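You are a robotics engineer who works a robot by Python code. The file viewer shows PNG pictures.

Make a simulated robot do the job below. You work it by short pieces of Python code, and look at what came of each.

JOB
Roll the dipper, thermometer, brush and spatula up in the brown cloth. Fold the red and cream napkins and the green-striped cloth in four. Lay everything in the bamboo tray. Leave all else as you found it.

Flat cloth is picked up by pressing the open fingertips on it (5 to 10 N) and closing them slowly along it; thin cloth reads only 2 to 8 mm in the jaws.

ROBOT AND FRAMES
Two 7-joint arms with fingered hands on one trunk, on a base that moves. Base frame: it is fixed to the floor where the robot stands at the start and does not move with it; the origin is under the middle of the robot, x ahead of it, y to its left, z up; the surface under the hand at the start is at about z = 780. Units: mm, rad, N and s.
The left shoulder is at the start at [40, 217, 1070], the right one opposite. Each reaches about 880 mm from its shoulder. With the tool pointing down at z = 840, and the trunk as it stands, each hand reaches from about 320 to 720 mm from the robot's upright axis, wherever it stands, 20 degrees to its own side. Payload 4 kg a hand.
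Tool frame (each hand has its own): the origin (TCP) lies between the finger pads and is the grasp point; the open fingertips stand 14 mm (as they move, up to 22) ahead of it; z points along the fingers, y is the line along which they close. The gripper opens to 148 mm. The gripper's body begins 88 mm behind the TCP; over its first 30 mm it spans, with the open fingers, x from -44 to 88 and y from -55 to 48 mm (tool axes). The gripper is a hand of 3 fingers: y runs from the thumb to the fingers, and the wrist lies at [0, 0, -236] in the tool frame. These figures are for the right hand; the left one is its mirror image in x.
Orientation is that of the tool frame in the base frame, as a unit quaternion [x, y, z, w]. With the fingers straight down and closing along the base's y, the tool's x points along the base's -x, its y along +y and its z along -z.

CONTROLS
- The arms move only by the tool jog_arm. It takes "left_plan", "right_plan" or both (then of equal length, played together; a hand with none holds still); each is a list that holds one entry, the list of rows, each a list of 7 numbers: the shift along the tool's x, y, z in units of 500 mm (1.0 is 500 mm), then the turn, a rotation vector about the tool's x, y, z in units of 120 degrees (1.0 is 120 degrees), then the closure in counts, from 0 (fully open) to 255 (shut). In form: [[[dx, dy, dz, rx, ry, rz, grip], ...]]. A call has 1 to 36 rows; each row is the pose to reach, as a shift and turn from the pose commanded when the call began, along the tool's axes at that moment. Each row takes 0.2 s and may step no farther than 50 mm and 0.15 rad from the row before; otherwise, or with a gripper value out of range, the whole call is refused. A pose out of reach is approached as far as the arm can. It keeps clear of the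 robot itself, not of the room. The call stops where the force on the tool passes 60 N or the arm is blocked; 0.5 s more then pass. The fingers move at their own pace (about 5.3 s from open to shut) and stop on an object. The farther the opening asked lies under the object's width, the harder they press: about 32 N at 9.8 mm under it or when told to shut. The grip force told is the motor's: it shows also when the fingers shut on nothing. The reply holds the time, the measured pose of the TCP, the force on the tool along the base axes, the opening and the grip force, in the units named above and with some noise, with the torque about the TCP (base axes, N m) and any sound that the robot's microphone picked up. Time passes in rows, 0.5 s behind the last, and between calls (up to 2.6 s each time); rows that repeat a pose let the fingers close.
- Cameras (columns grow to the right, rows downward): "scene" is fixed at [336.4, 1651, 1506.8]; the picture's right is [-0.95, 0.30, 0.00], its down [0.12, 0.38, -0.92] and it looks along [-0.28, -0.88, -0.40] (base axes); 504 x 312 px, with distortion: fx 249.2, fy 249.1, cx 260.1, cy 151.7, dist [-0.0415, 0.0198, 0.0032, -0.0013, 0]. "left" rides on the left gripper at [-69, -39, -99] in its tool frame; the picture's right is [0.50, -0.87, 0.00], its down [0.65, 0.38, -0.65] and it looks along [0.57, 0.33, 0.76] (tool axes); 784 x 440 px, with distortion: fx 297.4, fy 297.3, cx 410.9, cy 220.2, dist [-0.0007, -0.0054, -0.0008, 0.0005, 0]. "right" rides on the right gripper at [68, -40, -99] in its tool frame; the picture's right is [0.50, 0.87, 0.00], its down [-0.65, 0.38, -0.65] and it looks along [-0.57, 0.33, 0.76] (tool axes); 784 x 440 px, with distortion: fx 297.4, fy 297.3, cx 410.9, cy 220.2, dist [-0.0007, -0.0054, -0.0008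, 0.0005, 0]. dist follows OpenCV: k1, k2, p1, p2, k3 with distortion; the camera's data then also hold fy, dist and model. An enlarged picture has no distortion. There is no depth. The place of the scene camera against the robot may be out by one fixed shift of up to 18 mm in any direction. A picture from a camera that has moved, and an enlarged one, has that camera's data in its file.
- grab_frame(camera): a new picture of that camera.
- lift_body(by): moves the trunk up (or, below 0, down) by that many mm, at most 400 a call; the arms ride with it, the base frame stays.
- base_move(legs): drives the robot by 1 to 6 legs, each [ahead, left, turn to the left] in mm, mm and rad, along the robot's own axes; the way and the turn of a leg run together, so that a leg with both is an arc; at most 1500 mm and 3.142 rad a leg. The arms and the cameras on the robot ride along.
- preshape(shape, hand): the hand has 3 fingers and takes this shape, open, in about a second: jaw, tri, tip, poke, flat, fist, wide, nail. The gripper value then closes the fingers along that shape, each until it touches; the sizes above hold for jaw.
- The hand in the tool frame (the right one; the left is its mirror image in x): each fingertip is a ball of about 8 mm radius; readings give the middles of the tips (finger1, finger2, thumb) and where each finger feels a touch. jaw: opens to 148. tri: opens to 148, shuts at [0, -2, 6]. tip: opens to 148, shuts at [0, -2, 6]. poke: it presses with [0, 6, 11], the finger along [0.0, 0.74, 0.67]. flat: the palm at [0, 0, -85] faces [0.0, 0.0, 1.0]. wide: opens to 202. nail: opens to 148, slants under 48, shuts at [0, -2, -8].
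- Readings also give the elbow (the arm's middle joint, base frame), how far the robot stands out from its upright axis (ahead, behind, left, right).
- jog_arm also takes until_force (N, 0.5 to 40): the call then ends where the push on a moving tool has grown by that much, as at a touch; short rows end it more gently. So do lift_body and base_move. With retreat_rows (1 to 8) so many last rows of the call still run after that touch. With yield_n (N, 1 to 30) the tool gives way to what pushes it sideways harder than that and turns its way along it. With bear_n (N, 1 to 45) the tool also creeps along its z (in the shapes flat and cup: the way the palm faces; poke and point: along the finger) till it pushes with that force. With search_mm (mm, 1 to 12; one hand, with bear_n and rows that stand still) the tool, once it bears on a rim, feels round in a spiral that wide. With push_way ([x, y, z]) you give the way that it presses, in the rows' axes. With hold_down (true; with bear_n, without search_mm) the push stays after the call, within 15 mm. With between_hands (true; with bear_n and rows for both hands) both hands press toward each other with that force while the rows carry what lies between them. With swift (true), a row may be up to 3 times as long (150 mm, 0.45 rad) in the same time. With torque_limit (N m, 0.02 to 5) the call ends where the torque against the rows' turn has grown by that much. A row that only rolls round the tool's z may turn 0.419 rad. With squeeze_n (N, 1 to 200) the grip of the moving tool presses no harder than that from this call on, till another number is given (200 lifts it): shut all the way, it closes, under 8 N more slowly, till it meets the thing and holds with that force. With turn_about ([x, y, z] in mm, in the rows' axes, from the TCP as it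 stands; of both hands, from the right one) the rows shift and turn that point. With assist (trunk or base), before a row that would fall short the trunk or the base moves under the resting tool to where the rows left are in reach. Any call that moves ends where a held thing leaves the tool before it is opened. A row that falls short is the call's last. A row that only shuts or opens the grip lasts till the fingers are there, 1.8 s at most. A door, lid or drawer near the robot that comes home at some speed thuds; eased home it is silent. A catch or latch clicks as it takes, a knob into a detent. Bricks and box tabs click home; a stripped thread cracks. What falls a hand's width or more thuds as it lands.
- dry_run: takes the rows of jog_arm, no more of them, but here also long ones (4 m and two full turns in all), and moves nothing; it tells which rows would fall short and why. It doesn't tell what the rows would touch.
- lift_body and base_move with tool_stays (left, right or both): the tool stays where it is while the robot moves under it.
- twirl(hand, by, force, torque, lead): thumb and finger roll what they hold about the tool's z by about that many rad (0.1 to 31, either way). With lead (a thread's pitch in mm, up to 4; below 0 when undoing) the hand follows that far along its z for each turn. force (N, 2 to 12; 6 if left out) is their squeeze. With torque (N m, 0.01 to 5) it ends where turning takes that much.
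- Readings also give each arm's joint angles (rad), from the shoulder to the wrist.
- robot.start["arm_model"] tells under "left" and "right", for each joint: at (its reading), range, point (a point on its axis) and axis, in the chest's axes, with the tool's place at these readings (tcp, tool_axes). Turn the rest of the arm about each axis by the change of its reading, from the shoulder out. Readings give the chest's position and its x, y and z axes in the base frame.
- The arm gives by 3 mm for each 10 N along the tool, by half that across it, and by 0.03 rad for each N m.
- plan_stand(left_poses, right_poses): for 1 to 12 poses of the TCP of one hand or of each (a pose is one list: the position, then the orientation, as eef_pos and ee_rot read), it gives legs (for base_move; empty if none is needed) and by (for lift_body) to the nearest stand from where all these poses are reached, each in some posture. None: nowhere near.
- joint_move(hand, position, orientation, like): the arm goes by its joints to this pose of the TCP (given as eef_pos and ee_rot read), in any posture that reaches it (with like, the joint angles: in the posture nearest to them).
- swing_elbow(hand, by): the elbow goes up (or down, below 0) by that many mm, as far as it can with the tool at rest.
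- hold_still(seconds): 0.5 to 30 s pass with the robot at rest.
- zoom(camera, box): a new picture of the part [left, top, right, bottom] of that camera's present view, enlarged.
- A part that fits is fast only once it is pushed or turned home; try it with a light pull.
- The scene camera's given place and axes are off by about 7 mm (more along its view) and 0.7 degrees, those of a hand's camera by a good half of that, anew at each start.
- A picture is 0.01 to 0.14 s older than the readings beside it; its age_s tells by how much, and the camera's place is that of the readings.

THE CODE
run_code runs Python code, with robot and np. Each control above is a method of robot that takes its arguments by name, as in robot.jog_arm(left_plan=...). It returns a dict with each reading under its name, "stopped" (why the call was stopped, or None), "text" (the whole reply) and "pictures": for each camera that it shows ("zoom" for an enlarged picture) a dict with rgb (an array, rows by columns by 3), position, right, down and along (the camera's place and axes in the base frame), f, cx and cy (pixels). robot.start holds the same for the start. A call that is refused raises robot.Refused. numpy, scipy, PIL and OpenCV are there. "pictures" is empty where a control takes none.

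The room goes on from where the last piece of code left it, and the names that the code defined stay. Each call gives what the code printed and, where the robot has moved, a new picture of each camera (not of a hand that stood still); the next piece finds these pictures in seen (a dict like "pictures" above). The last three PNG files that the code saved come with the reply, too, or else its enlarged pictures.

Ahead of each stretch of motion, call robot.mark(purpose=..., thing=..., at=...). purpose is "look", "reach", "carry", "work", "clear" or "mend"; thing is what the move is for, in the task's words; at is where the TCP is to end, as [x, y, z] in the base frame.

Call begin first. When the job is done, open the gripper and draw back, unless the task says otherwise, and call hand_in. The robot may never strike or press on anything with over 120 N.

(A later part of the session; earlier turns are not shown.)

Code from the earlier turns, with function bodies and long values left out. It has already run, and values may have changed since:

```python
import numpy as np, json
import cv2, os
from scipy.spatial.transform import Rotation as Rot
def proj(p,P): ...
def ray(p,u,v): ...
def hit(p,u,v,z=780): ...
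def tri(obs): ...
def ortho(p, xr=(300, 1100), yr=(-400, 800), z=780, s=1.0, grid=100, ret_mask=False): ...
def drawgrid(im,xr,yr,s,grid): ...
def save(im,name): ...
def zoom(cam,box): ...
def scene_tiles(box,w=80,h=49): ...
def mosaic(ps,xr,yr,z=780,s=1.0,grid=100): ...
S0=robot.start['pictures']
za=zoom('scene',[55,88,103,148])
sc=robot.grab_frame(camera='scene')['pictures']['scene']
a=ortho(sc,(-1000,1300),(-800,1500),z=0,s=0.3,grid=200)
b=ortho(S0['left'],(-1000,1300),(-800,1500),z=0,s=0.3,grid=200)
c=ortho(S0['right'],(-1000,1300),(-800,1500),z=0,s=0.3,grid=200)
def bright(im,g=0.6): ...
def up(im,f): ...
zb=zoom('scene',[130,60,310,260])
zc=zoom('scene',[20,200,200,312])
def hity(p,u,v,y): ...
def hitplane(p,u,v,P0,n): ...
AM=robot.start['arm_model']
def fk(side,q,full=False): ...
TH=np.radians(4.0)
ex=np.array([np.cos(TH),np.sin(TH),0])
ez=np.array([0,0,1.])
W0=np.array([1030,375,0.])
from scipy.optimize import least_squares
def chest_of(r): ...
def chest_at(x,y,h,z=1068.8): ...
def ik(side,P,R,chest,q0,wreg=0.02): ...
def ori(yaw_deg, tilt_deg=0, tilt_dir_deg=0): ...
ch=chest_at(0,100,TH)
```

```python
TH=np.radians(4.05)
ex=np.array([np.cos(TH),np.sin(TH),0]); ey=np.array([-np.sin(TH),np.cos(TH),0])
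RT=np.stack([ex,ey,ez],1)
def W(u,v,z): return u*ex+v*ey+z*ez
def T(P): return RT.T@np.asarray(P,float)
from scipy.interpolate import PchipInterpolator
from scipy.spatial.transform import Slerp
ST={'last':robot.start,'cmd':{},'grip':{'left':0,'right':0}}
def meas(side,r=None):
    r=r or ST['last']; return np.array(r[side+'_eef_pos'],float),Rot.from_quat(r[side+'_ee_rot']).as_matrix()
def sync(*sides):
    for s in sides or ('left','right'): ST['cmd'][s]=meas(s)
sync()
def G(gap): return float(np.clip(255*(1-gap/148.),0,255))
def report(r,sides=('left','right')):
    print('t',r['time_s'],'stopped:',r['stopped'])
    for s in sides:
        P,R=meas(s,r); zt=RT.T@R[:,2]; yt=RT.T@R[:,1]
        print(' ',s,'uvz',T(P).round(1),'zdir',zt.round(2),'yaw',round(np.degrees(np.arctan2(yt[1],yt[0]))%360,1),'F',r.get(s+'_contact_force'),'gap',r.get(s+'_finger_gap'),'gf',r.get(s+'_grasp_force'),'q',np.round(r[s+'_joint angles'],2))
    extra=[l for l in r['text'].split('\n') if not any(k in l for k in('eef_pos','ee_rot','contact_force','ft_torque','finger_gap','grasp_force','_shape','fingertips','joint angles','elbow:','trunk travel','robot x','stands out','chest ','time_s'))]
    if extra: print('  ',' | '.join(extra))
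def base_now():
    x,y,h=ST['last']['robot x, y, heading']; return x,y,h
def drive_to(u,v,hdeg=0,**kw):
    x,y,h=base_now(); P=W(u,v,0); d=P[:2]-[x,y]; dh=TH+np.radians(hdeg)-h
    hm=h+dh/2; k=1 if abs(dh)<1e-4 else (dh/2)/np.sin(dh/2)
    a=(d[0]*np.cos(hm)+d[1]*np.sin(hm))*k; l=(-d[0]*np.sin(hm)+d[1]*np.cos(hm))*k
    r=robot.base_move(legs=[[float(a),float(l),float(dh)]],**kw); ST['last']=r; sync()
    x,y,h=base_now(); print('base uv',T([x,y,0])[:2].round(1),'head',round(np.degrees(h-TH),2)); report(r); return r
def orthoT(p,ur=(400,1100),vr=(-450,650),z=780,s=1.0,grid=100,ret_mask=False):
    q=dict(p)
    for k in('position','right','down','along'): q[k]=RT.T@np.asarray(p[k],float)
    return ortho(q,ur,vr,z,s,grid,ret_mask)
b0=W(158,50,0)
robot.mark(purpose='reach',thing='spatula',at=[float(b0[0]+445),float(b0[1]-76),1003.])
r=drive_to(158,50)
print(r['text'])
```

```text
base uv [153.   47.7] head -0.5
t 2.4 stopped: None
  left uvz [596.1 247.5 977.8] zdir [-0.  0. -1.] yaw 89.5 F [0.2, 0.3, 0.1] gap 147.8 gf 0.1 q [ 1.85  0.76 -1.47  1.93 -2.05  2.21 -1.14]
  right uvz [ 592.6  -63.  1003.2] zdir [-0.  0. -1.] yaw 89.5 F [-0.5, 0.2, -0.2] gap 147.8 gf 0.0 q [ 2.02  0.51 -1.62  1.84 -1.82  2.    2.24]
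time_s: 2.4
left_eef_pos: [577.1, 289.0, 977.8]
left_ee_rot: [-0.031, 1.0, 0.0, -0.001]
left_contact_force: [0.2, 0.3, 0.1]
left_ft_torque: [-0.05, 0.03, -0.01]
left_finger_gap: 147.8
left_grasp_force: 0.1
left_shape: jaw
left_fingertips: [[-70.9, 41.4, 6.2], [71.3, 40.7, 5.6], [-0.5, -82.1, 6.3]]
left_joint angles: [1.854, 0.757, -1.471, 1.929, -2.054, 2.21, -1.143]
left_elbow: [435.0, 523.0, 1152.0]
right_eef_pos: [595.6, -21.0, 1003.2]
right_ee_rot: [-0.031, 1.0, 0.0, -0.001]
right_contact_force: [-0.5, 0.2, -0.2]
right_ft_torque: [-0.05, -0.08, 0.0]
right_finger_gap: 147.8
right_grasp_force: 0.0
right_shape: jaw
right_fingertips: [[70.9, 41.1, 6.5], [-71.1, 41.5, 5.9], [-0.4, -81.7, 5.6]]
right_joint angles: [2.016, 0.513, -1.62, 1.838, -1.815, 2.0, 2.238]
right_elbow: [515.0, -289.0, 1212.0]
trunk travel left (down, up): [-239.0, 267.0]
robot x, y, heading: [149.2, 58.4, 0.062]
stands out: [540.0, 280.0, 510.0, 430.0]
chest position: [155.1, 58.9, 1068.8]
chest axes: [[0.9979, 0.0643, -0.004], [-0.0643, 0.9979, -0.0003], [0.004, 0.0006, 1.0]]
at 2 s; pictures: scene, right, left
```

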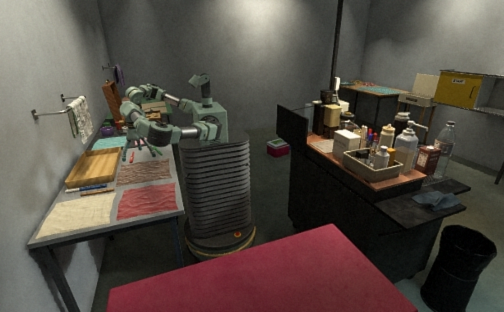

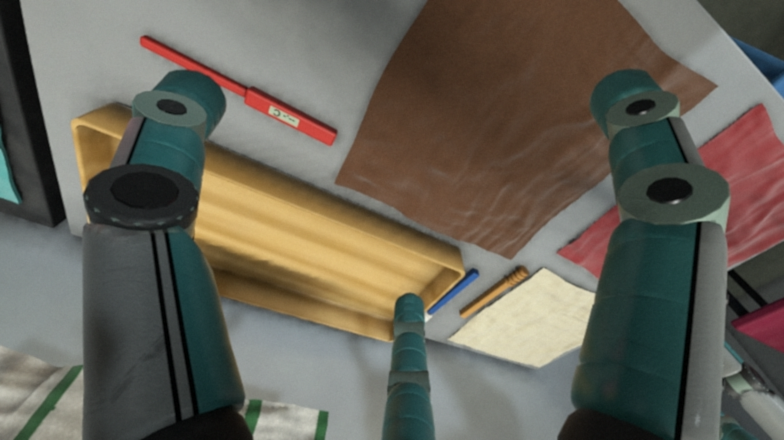

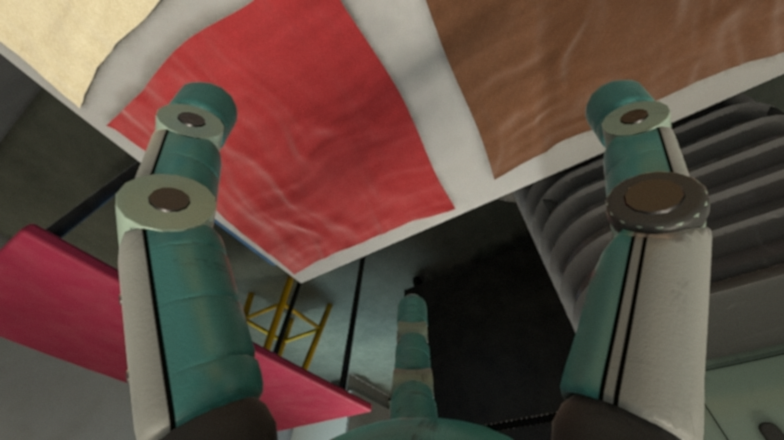

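```python
S1=dict(seen)
save(orthoT(S1['right'],(400,1100),(-450,650)),'a.png')
save(orthoT(S0['right'],(400,1100),(-450,650)),'b.png')
# triangulation of cloth corners
for nm,a,b in [('brown far right',(357,277),(336,183)),('brown far left',(500,317),(512,258)),('cream near right',(527,322),(543,268)),('cream far left',(534,392),(536,368)),('probe tip',(223,207),(141,39))]:
    X,e=tri([(S0['right'],*a),(S1['right'],*b)]); print(nm,T(X),np.round(e,1))
for nm,a,b in [('brown near left',(373,110),(494,180)),('red near right',(340,153),(455,210))]:
    X,e=tri([(S0['left'],*a),(S1['left'],*b)]); print(nm,T(X),np.round(e,1))
X,e=tri([(S1['right'],328,412),(za,555/2,587/2)]);print('towel front hem left',T(X),e)
zc=zoom('right',[120,20,360,160]); save(up(zc['rgb'],1.5),'c.png')
```

```text
brown far right [748.79 -81.51 792.52] [0.5 0.5]
brown far left [746.66 205.31 791.92] [0.2 0.2]
cream near right [742.89 269.32 788.33] [0.2 0.2]
cream far left [1018.92  526.96  791.88] [0.6 0.6]
probe tip [ 688.47 -290.81  791.01] [0.1 0.1]
brown near left [448.97 221.   783.42] [0.6 0.6]
red near right [433.52 278.78 786.64] [0.4 0.4]
towel front hem left [916.56   9.49 984.62] [np.float64(1.5680880307977387), np.float64(1.5680880307976444)]
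at 2 s; pictures: a.png, b.png, c.png
```

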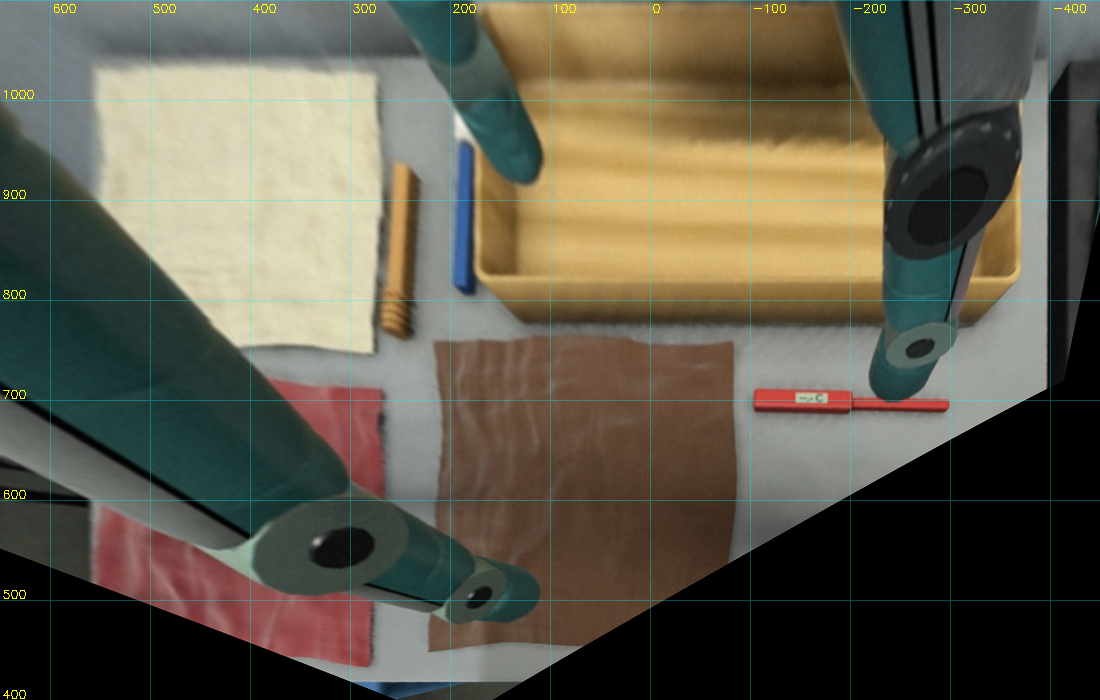

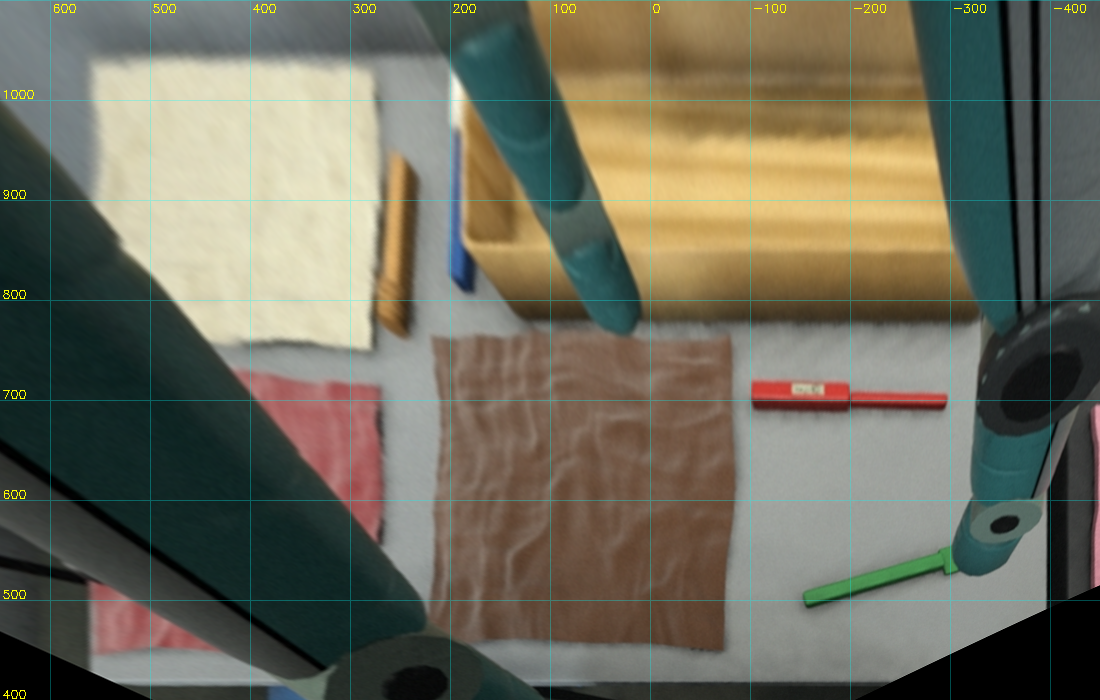

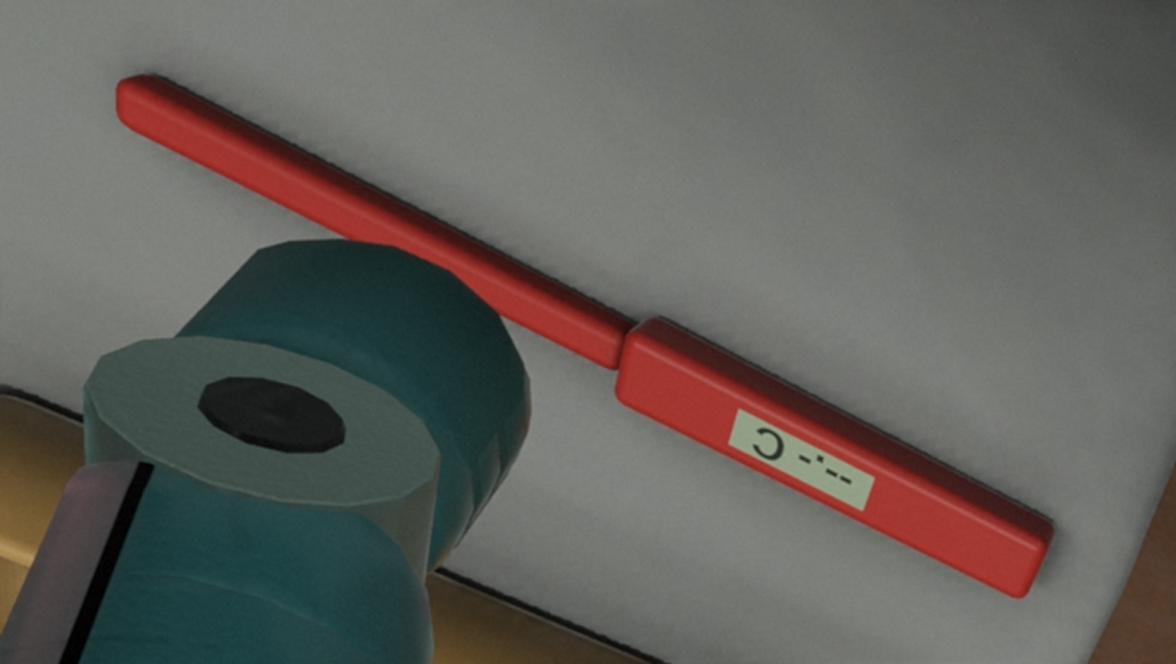

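```python
def path(side,wps,step=35,astep=0.13):
    # wps: list of (P, R or None, grip or None); returns a function of s in [0,1] and its cost in rows
    P0,R0=ST['cmd'][side]; Ps=[P0];Rs=[R0];gs=[ST['grip'][side]]
    for w in wps:
        Ps.append(np.array(w[0],float) if w[0] is not None else Ps[-1]); Rs.append(w[1] if len(w)>1 and w[1] is not None else Rs[-1]); gs.append(w[2] if len(w)>2 and w[2] is not None else gs[-1])
    c=[0]
    for i in range(1,len(Ps)):
        a=np.linalg.norm(Rot.from_matrix(Rs[i]@Rs[i-1].T).as_rotvec())
        c.append(c[-1]+max(np.linalg.norm(Ps[i]-Ps[i-1])/step,a/astep,abs(gs[i]-gs[i-1])/10.5,0.2))
    c=np.array(c); s=c/c[-1]
    fp=PchipInterpolator(s,np.array([T(p) for p in Ps])); fr=Slerp(s,Rot.from_matrix(np.array(Rs)))
    return (lambda t:(RT@fp(t),fr(t).as_matrix(),float(np.interp(t,s,gs)))),c[-1]
def ease(n,k=2):
    v=np.array([min(1,(i+1)/(k+1),(n-i)/(k+1)) for i in range(n)]); s=np.cumsum(v); return np.clip(s/s[-1],0,1)
def torows(side,poses):
    P0,R0=ST['cmd'][side]
    return [[*map(float,R0.T@(P-P0)/500),*map(float,Rot.from_matrix(R0.T@R).as_rotvec()/np.radians(120)),float(round(g))] for P,R,g in poses]
def okrows(side,poses):
    P,R=ST['cmd'][side]
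    for p,r,g in poses:
        if np.linalg.norm(p-P)>49 or np.linalg.norm(Rot.from_matrix(r@R.T).as_rotvec())>0.147: return False
        P,R=p,r
    return True
def plan(L=None,R=None,step=35,astep=0.13,n=None,k=2):
    fs={s:path(s,w,step,astep) for s,w in(('left',L),('right',R)) if w}
    n=n or int(np.ceil(max(c for f,c in fs.values())))+k
    while True:
        ps={s:[f(t) for t in ease(n,k)] for s,(f,c) in fs.items()}
        if all(okrows(s,p) for s,p in ps.items()): return ps
        n+=1
def play(ps,dry=False,quiet=False,**kw):
    n=len(next(iter(ps.values())))
    if dry:
        idx=np.unique(np.round(np.linspace(0,n-1,min(n,36))).astype(int))
        r=robot.dry_run(**{s+'_plan':[torows(s,[p[i] for i in idx])] for s,p in ps.items()}); print('DRY',n,r['text']); return r
    i=0
    while i<n:
        m=min(36,n-i)
        # rotation vectors stay under 170 degrees in one call
        for s,p in ps.items():
            for j in range(m):
                if np.linalg.norm(Rot.from_matrix(ST['cmd'][s][1].T@p[i+j][1]).as_rotvec())>3.0: m=j;break
        r=robot.jog_arm(**{s+'_plan':[torows(s,p[i:i+m])] for s,p in ps.items()},**kw); ST['last']=r
        for s,p in ps.items():
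            P,R,g=p[i+m-1]; ST['grip'][s]=g; Pm,Rm=meas(s)
            if r['stopped'] or np.linalg.norm(Pm-P)>4 or 'bear_n' in kw: 
                if np.linalg.norm(Pm-P)>4 and not quiet: print('  off',s,(T(Pm)-T(P)).round(1))
                ST['cmd'][s]=(Pm,Rm if np.linalg.norm(Rot.from_matrix(Rm@R.T).as_rotvec())>0.03 else R)
            else: ST['cmd'][s]=(P,R)
        i+=m
        if r['stopped']: break
    if not quiet: report(r,list(ps))
    return r
def go(L=None,R=None,step=35,astep=0.13,n=None,k=2,hold=0,dry=False,**kw):
    ps=plan(L,R,step,astep,n,k)
    for s in ps: ps[s]=ps[s]+[ps[s][-1]]*hold
    return play(ps,dry=dry,**kw)
def mark(purpose,thing,P): robot.mark(purpose=purpose,thing=thing,at=[float(round(x,1)) for x in P])
Lw=[(W(690,265,945),ori(180,4),G(100)),(W(822,240,865),ori(262,6),G(58))]
Rw=[(W(545,-215,930),ori(165),G(80)),(W(525,-250,860),ori(195),G(56))]
go(L=Lw,R=Rw,dry=True)
```

```text
DRY 26 every row is in reach
left fingertips at the last pose, as now bent (base frame): [[730.0, 261.0, 852.0], [871.0, 252.0, 867.0], [809.0, 379.0, 862.0]]
right fingertips at the last pose, as now bent (base frame): [[526.0, -293.0, 855.0], [479.0, -159.0, 855.0], [619.0, -186.0, 855.0]]
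at 2 s; pictures: scene
```

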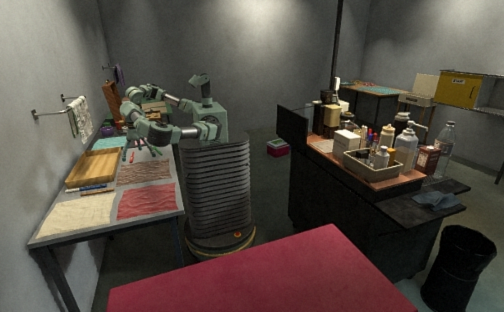

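```python
Lw=[(W(690,265,945),ori(180,3),G(100)),(W(822,243,865),ori(265,5),G(58))]
mark('reach','spatula and dipper',W(525,-250,860))
r=go(L=Lw,R=Rw,hold=1)
print(r['left_fingertips'],r['right_fingertips'],r['chest position'])
```

```text
t 9.7 stopped: None
  left uvz [821.6 242.4 866.4] zdir [ 0.09 -0.   -1.  ] yaw 265.0 F [0.2, -0.1, -0.3] gap 58.5 gf 0.1 q [ 1.52  0.37 -1.3   0.95 -2.5   2.05  1.35]
  right uvz [ 525.2 -250.6  861. ] zdir [ 0.  0. -1.] yaw 195.1 F [0.1, 0.1, -0.1] gap 55.7 gf 0.1 q [ 1.96  1.1  -1.94  2.26 -1.99  1.74  0.32]
   left joints allow a turn about the tool's z of: [4.538, -1.745] | right joints allow a turn about the tool's z of: [2.793, -3.316]
[[-30.7, 17.8, 5.7], [32.2, 18.3, 6.3], [-0.5, -36.3, 5.7]] [[31.4, 18.2, 6.5], [-31.1, 17.8, 6.8], [0.6, -35.8, 6.4]] [155.7, 57.7, 1069.0]
at 10 s; pictures: scene, right, left
```

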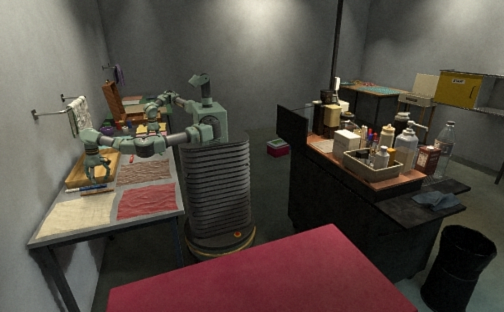

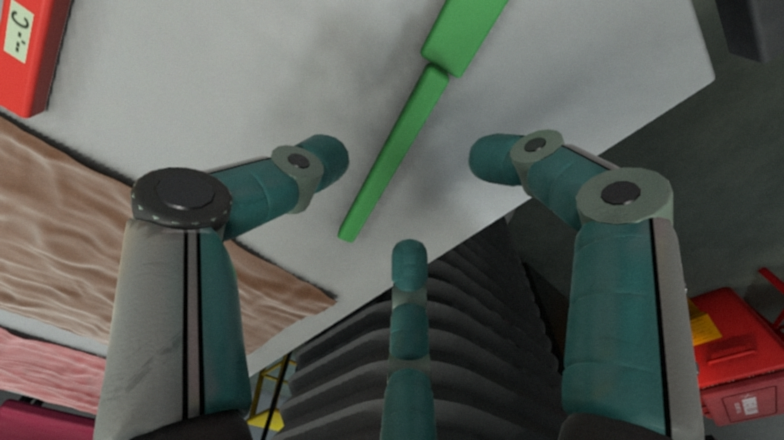

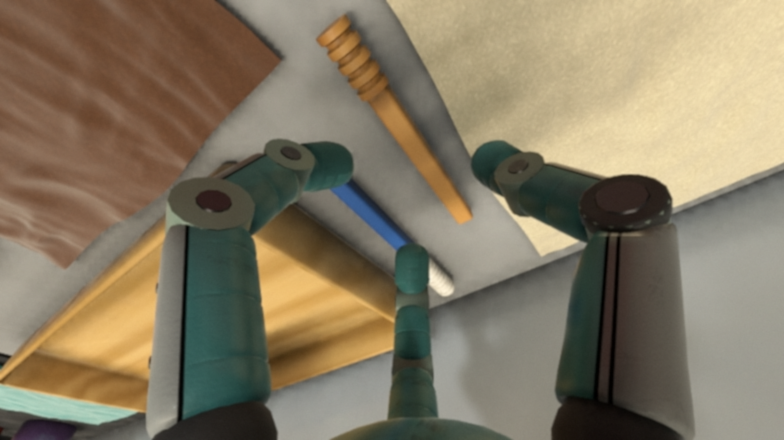

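```python
S2=dict(seen)
a=orthoT(S2['right'],(440,740),(-400,-50),z=788,s=2,grid=20)
b=orthoT(S2['left'],(740,1040),(60,360),z=790,s=2,grid=20)
save(np.hstack([a,b]),'a.png')
zl=zoom('scene',[72,135,122,190]); 
im=up(zl['rgb'],2.5)
P,R=meas('left')
for t in ST['last']['left_fingertips']+[[0,0,0],[0,0,-88],[0,0,-136],[0,0,-236]]:
    uv=proj(zl,P+R@np.array(t))*2.5; cv2.circle(im,(int(uv[0]),int(uv[1])),4,(255,0,0),-1)
save(im,'b.png')
print(T(hit(S2['right'],716,78)), T(hit(S2['right'],690,0)), T(hit(S2['right'],560,185)))
```

```text
[ 423.25 -394.84  780.  ] [ 474.62 -394.28  780.  ] [ 417.68 -296.74  780.  ]
at 10 s; pictures: a.png, b.png
```

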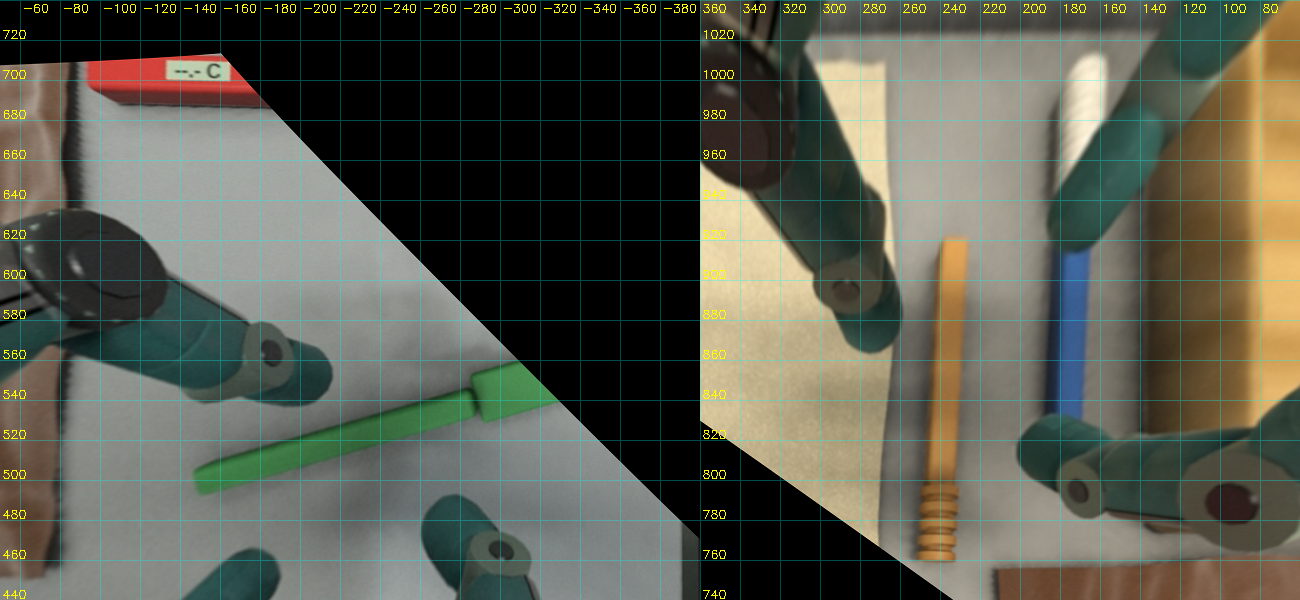

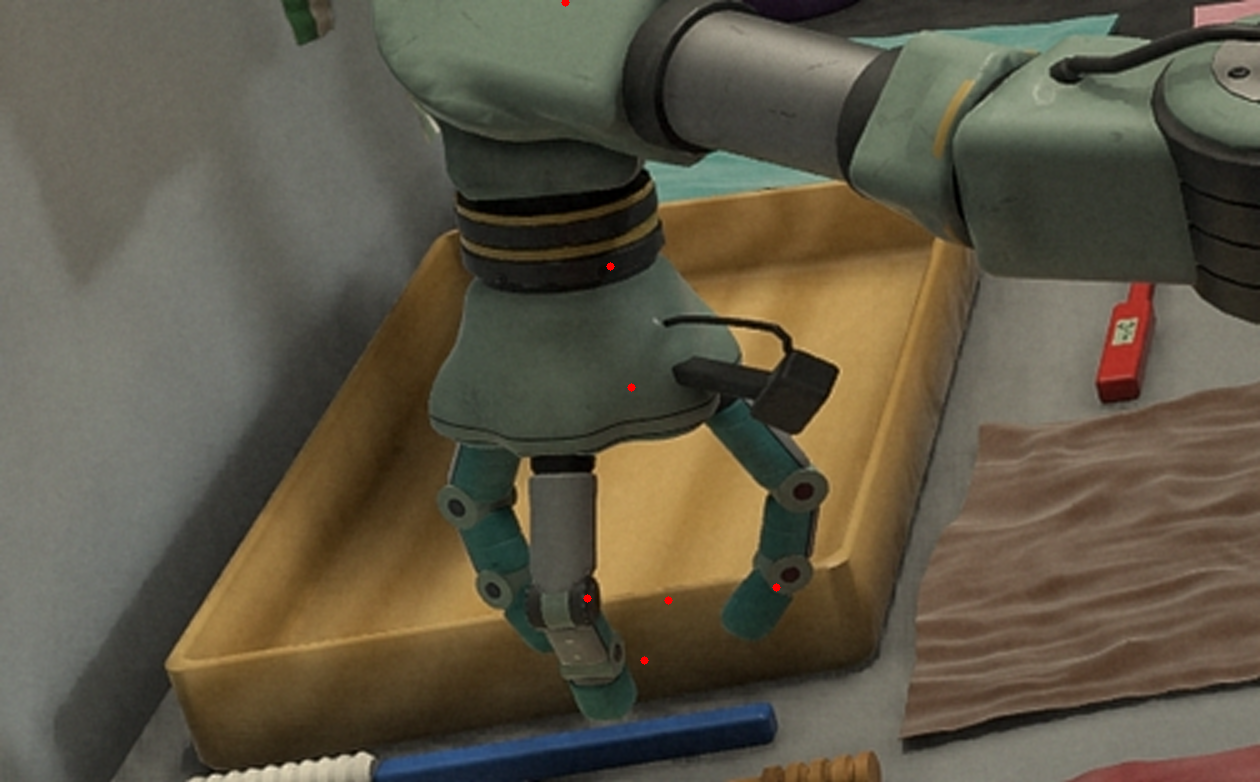

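```python
zr=zoom('right',[320,0,520,250]); 
zl2=zoom('left',[300,0,500,300])
save(np.hstack([up(zr['rgb'][:,200:600],1.6),up(zl2['rgb'][:,220:580],1.6)]),'a.png')
zs=zoom('scene',[120,135,175,170]); im=up(zs['rgb'],2.5)
P,R=meas('right')
for t in ST['last']['right_fingertips']:
    uv=proj(zs,P+R@np.array(t))*2.5; cv2.circle(im,(int(uv[0]),int(uv[1])),4,(255,0,0),-1)
save(im,'b.png')
print(zr['f'],zl2['f'])
```

```text
526.7 438.8
at 10 s; pictures: a.png, b.png
```

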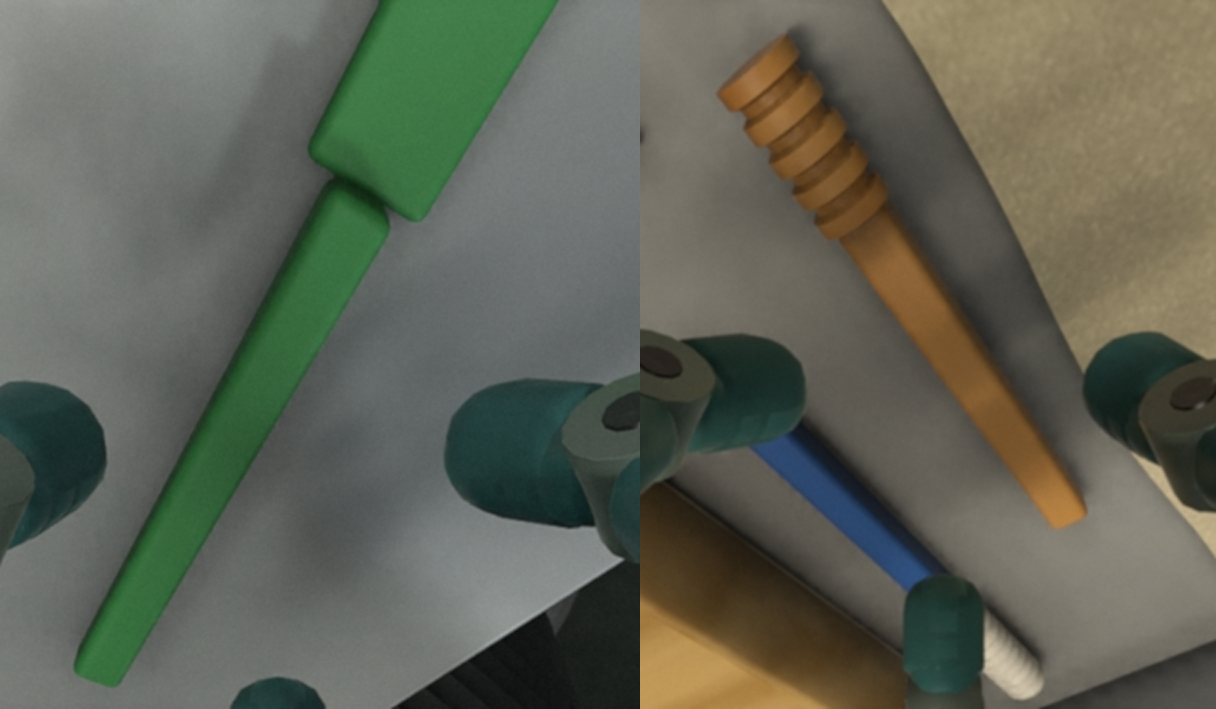

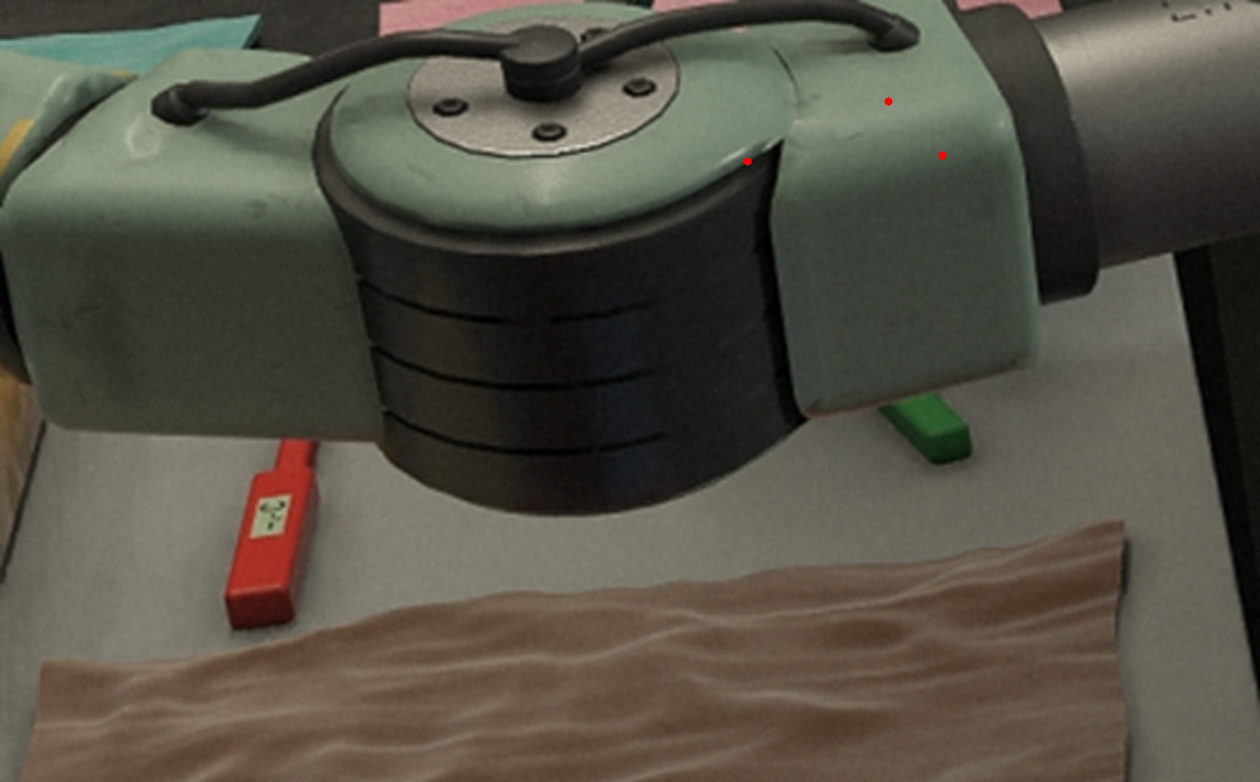

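```python
mark('reach','spatula',W(520.5,-244,795))
r=go(R=[(W(520.5,-244,812),ori(195.4),G(50))],step=20,quiet=True)
r=go(R=[(W(520.5,-244,788),None,None)],step=3,k=0,until_force=3)
print(r['text'])
```

```text
off right [ 0.2 -0.3 13.2]
t 12.8 stopped: stopped in row 6 (right hand): the force on the tool changed by as much as was asked; the commanded pose now lies on the row's line, as far along as the tool got
  right uvz [ 520.7 -244.3  801.2] zdir [-0.  0. -1.] yaw 195.6 F [0.0, 0.2, 0.3] gap 51.8 gf 0.0 q [ 1.82  1.08 -2.    2.28 -2.09  1.59  0.43]
   right_touch: [[26.0, 20.3, 14.6], -, -] | right joints allow a turn about the tool's z of: [3.142, -3.491] | stopped in row 6 (right hand): the force on the tool changed by as much as was asked; the commanded pose now lies on the row's line, as far along as the tool got
time_s: 12.8
left_eef_pos: [802.6, 299.6, 866.0]
left_ee_rot: [0.999, -0.009, 0.045, -0.002]
left_contact_force: [-0.1, -0.4, 0.0]
left_ft_torque: [0.05, -0.02, 0.0]
left_finger_gap: 58.5
left_grasp_force: 0.0
left_shape: jaw
left_fingertips: [[-30.7, 17.8, 5.7], [32.2, 18.3, 6.3], [-0.5, -36.3, 5.7]]
left_joint angles: [1.522, 0.367, -1.297, 0.948, -2.499, 2.053, 1.351]
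left_elbow: [521.0, 403.0, 1060.1]
right_eef_pos: [536.7, -206.9, 801.2]
right_ee_rot: [0.817, -0.576, -0.001, 0.0]
right_contact_force: [0.0, 0.2, 0.3]
right_ft_torque: [-0.02, 0.02, 0.0]
right_finger_gap: 51.8
right_grasp_force: 0.0
right_shape: jaw
right_fingertips: [[28.6, 15.8, 6.0], [-29.5, 16.7, 5.1], [-0.2, -33.1, 6.4]]
right_touch: [[26.0, 20.3, 14.6], -, -]
right_joint angles: [1.822, 1.082, -2.004, 2.279, -2.093, 1.592, 0.428]
right_elbow: [417.0, -452.0, 1106.0]
right joints allow a turn about the tool's z of: [3.142, -3.491]
trunk travel left (down, up): [-239.0, 266.0]
robot x, y, heading: [149.2, 58.4, 0.062]
stands out: [730.0, 280.0, 400.0, 600.0]
chest position: [155.9, 57.7, 1068.8]
chest axes: [[0.9979, 0.0643, -0.0048], [-0.0643, 0.9979, 0.0008], [0.0048, -0.0005, 1.0]]
stopped in row 6 (right hand): the force on the tool changed by as much as was asked; the commanded pose now lies on the row's line, as far along as the tool got
at 13 s; pictures: scene, right
```

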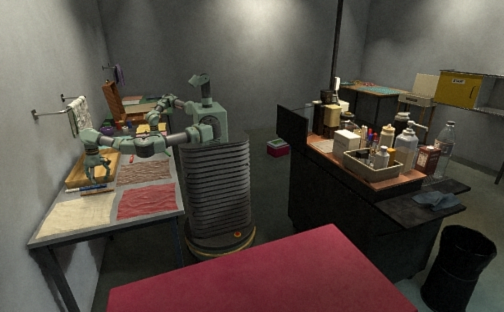

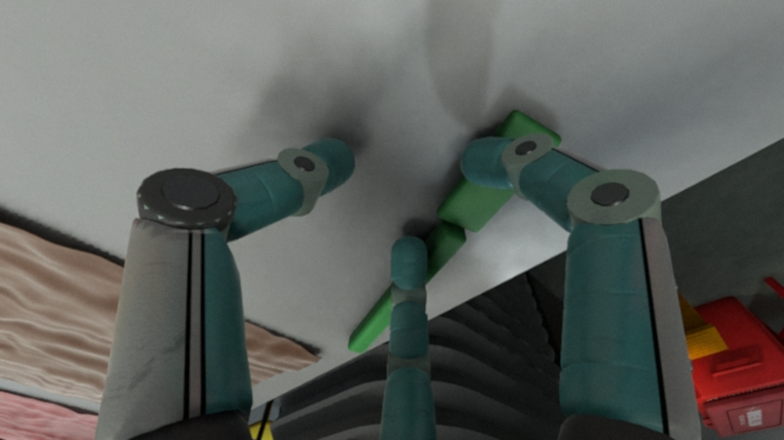

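```python
S3=dict(seen)
print({k:v for k,v in S3['right'].items() if k!='rgb'})
def ptT(im,P,ur,vr,s,col=(255,0,0),rad=4):
    t=T(P); cv2.circle(im,(int((vr[1]-t[1])*s),int((ur[1]-t[0])*s)),rad,col,1)
def tips(side):
    P,R=meas(side); return [P+R@np.array(t) for t in ST['last'][side+'_fingertips']]
a=orthoT(S3['right'],(400,640),(-380,-50),z=792,s=2,grid=20)
for t in tips('right'): ptT(a,t,(400,640),(-380,-50),2,rad=16)
b=orthoT(S2['right'],(400,640),(-380,-50),z=792,s=2,grid=20)
save(np.hstack([a,b]),'a.png')
zr=zoom('right',[280,80,600,360]); save(up(zr['rgb'],1.6),'b.png')
zs=zoom('scene',[120,135,175,170]); im=up(zs['rgb'],2); save(im,'c.png')
```

```text
{'position': array([ 596.7, -258.6,  900.2]), 'right': array([-0.65, -0.76,  0.  ]), 'down': array([-0.57,  0.49,  0.66]), 'along': array([-0.5 ,  0.43, -0.75]), 'f': 297.4, 'cx': 410.9, 'cy': 220.2, 'fy': 297.3, 'dist': array([-0.  , -0.01, -0.  ,  0.  ,  0.  ]), 'model': 'radial', 'age_s': 0.03}
at 13 s; pictures: a.png, b.png, c.png
```

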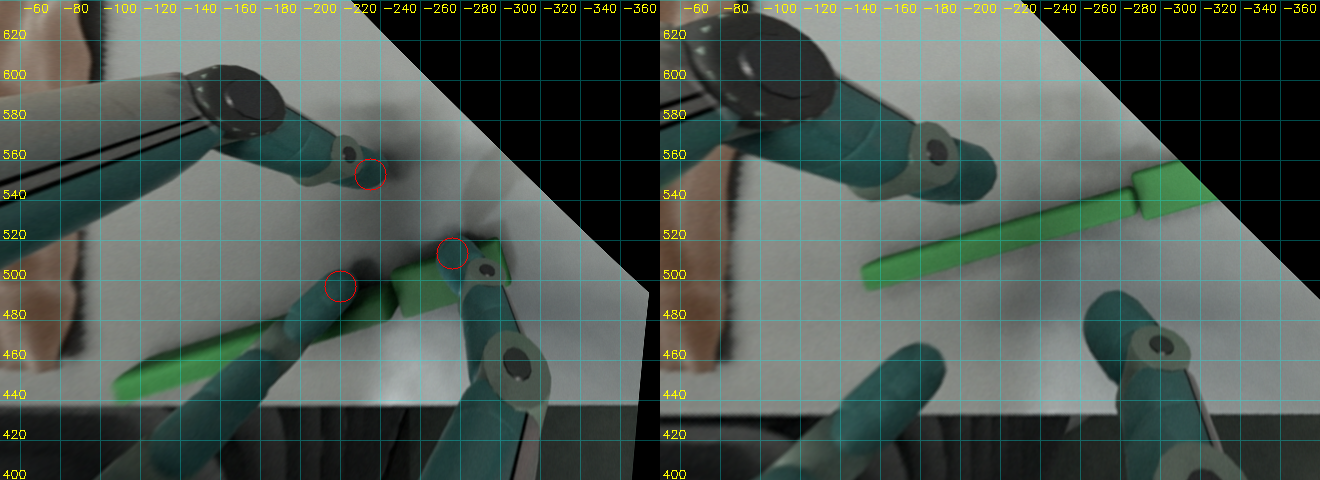

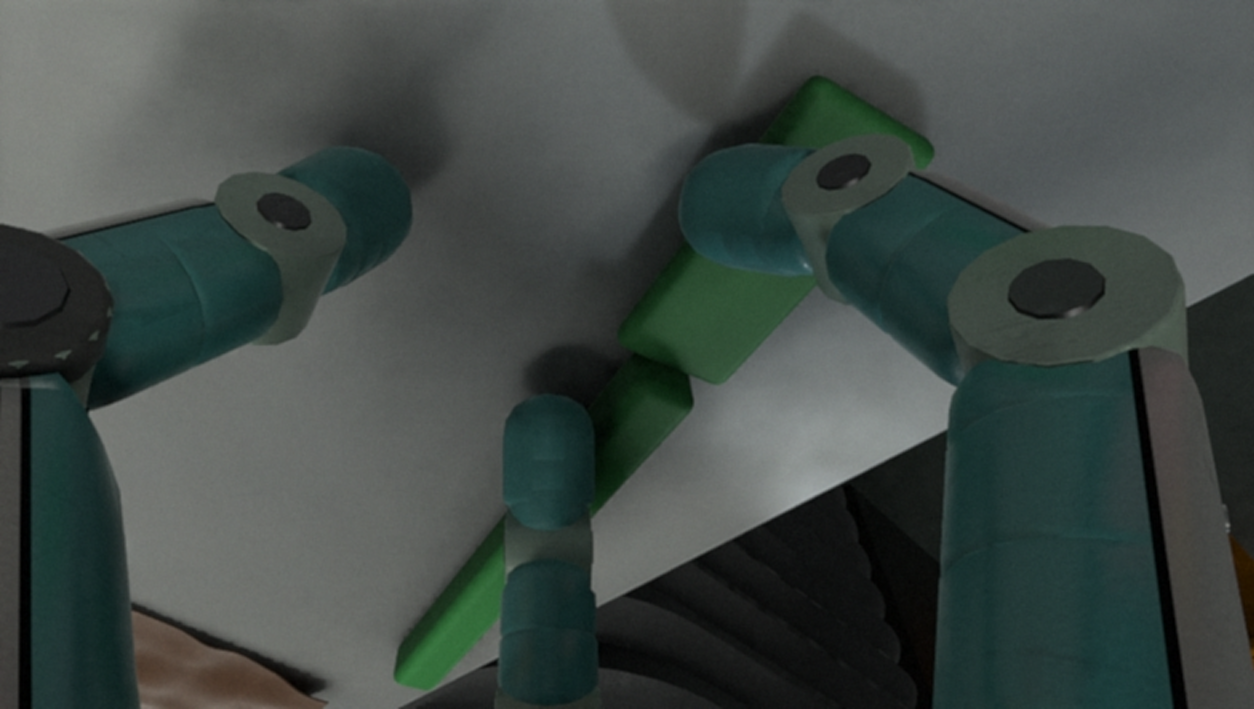

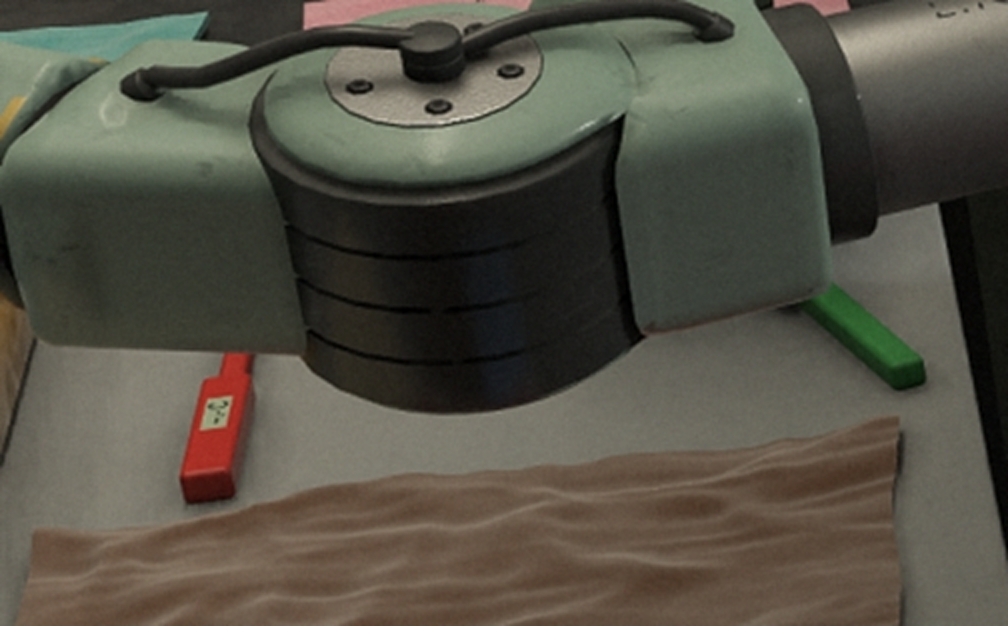

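```python
mark('mend','spatula',W(468.5,-198.5,808))
r=go(R=[(W(519,-243,815),),(W(494,-221,825),ori(196.5)),(W(470,-200,818),ori(197.8)),(W(468.5,-198.5,808),)],step=18)
p=robot.grab_frame(camera='right')['pictures']['right']
a=orthoT(p,(400,640),(-340,-50),z=790,s=3,grid=20)
for t in tips('right'): ptT(a,t,(400,640),(-340,-50),3,rad=24)
save(a,'a.png')
```

```text
t 14.8 stopped: None
  right uvz [ 468.5 -198.4  808.7] zdir [-0.  0. -1.] yaw 198.0 F [-0.5, -0.5, -0.7] gap 52.1 gf 0.1 q [ 1.79  1.01 -1.95  2.5  -2.14  1.63  0.67]
   right joints allow a turn about the tool's z of: [2.967, -3.84]
at 15 s; pictures: scene, right, a.png
```

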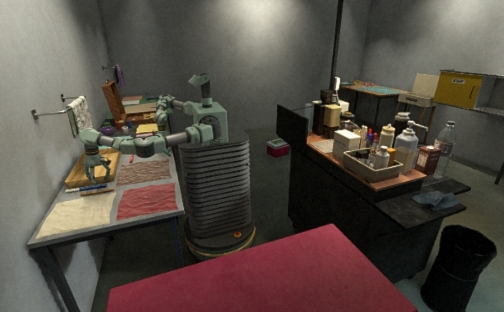

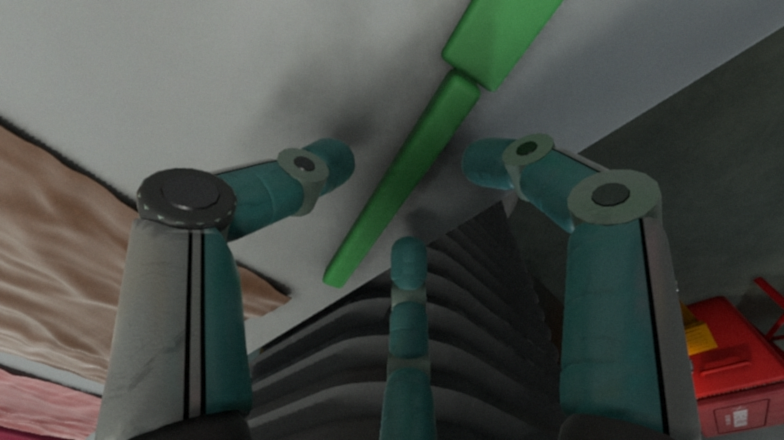

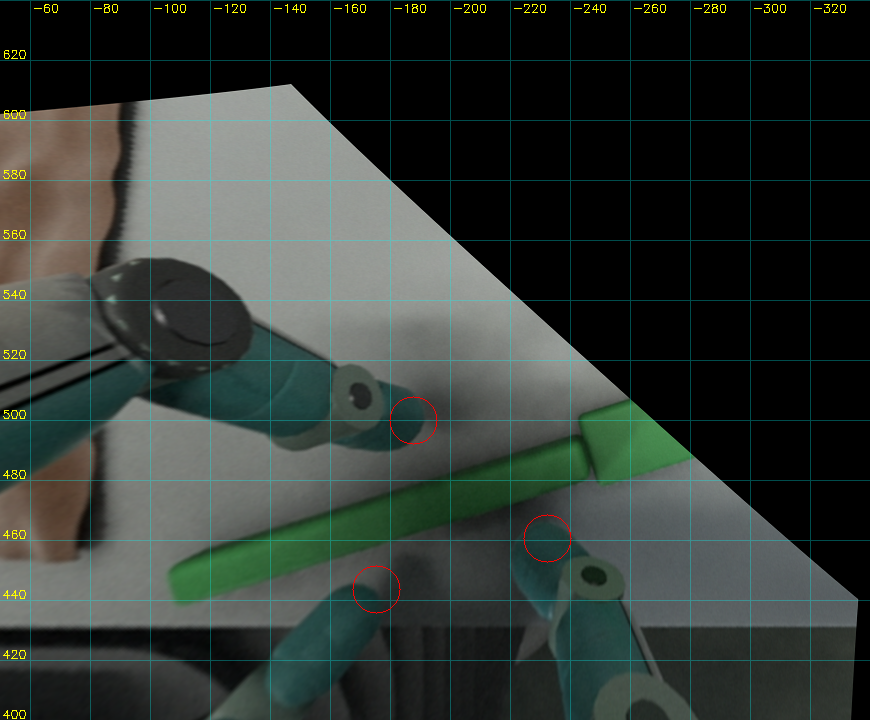

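```python
mark('reach','spatula',W(468.5,-198.5,795))
r=go(R=[(W(468.5,-198.5,789),None,None)],step=3,k=0,until_force=3)
print(r.get('right_touch'),r['right_fingertips'])
```

```text
off right [-0.8 -0.2  6.3]
t 16.7 stopped: stopped in row 7 (right hand): the force on the tool changed by as much as was asked; the commanded pose now lies on the row's line, as far along as the tool got
  right uvz [ 467.7 -198.7  795.3] zdir [-0. -0. -1.] yaw 198.0 F [-1.2, 0.1, 3.2] gap 51.0 gf 0.0 q [ 1.75  1.   -1.96  2.49 -2.19  1.61  0.68]
   right_touch: [[29.6, 14.9, 14.8], [-27.8, 15.8, 14.9], -] | right joints allow a turn about the tool's z of: [2.967, -3.84] | stopped in row 7 (right hand): the force on the tool changed by as much as was asked; the commanded pose now lies on the row's line, as far along as the tool got
[[29.6, 14.9, 14.8], [-27.8, 15.8, 14.9], None] [[27.8, 16.7, 5.2], [-29.1, 16.4, 6.3], [-0.2, -33.1, 6.4]]
at 17 s; pictures: scene, right
```

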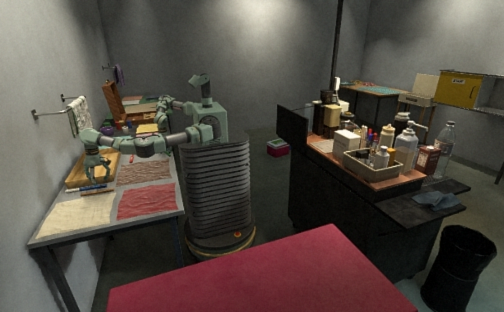

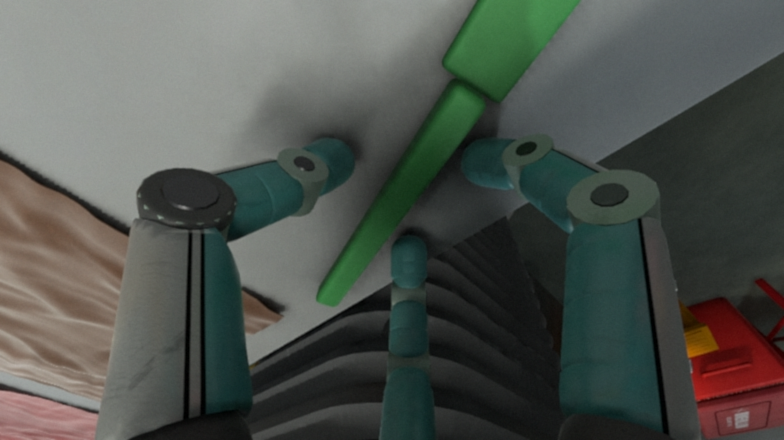

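```python
def grip(L=None,R=None,n=3,dz=0,**kw):
    ps={}
    for s,g in(('left',L),('right',R)):
        if g is not None:
            P,Rm=ST['cmd'][s]; ps[s]=[(P+dz*ez,Rm,g)]*n
    return play(ps,**kw)
r=grip(R=255,n=2,dz=0.6,squeeze_n=14)
print(r.get('right_touch'),r['right_fingertips'])
```

```text
t 19.2 stopped: None
  right uvz [ 468.2 -198.7  795.4] zdir [-0.  0. -1.] yaw 198.0 F [-1.0, 0.0, -0.6] gap 17.4 gf 13.7 q [ 1.75  1.01 -1.96  2.49 -2.19  1.61  0.68]
   right_touch: [[3.8, 1.8, 4.9], [-5.0, 3.5, 4.5], [-0.1, -12.3, 4.9]] | right joints allow a turn about the tool's z of: [2.967, -3.84]
[[3.8, 1.8, 4.9], [-5.0, 3.5, 4.5], [-0.1, -12.3, 4.9]] [[4.7, 6.6, 4.3], [-7.9, 5.7, 3.8], [-0.6, -17.9, 4.8]]
at 19 s; pictures: scene, right
```

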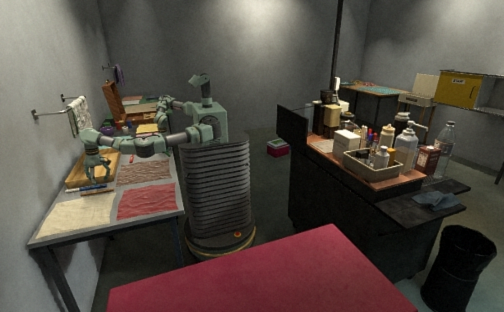

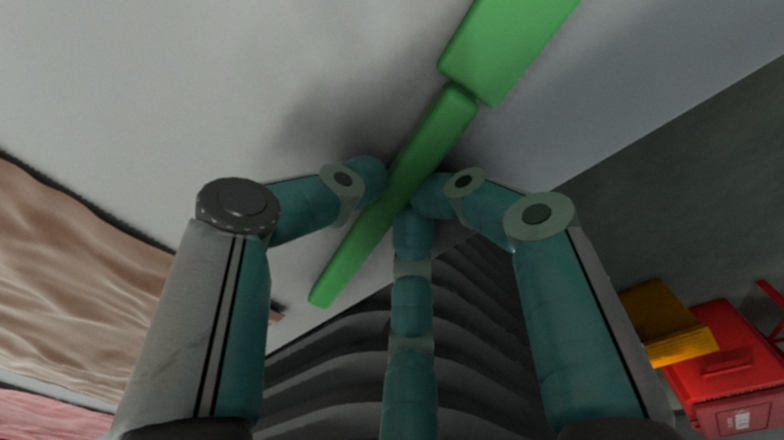

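```python
mark('carry','spatula',W(555,67,799))
r=go(R=[(W(470,-197,825),),(W(500,-130,850),ori(191)),(W(548,40,842),ori(181)),(W(555,67,815),ori(180))],step=28)
print(r.get('right_touch'))
p=robot.grab_frame(camera='right')['pictures']['right']
a=orthoT(p,(420,700),(-100,240),z=806,s=3,grid=20)
save(a,'a.png')
zs=zoom('scene',[112,150,182,193]); save(up(zs['rgb'],2),'b.png')
```

```text
t 23.3 stopped: None
  right uvz [555.2  67.5 814.4] zdir [-0.  0. -1.] yaw 180.4 F [-0.5, -0.3, -0.5] gap 16.0 gf 13.9 q [ 1.66  0.18 -1.74  1.9  -2.04  1.68  1.19]
   right_touch: [[5.6, 0.2, 6.3], [-6.9, -0.3, 5.0], [0.0, -14.8, 6.2]] | right joints allow a turn about the tool's z of: [2.269, -4.189]
[[5.6, 0.2, 6.3], [-6.9, -0.3, 5.0], [0.0, -14.8, 6.2]]
at 23 s; pictures: scene, right, a.png, b.png
```

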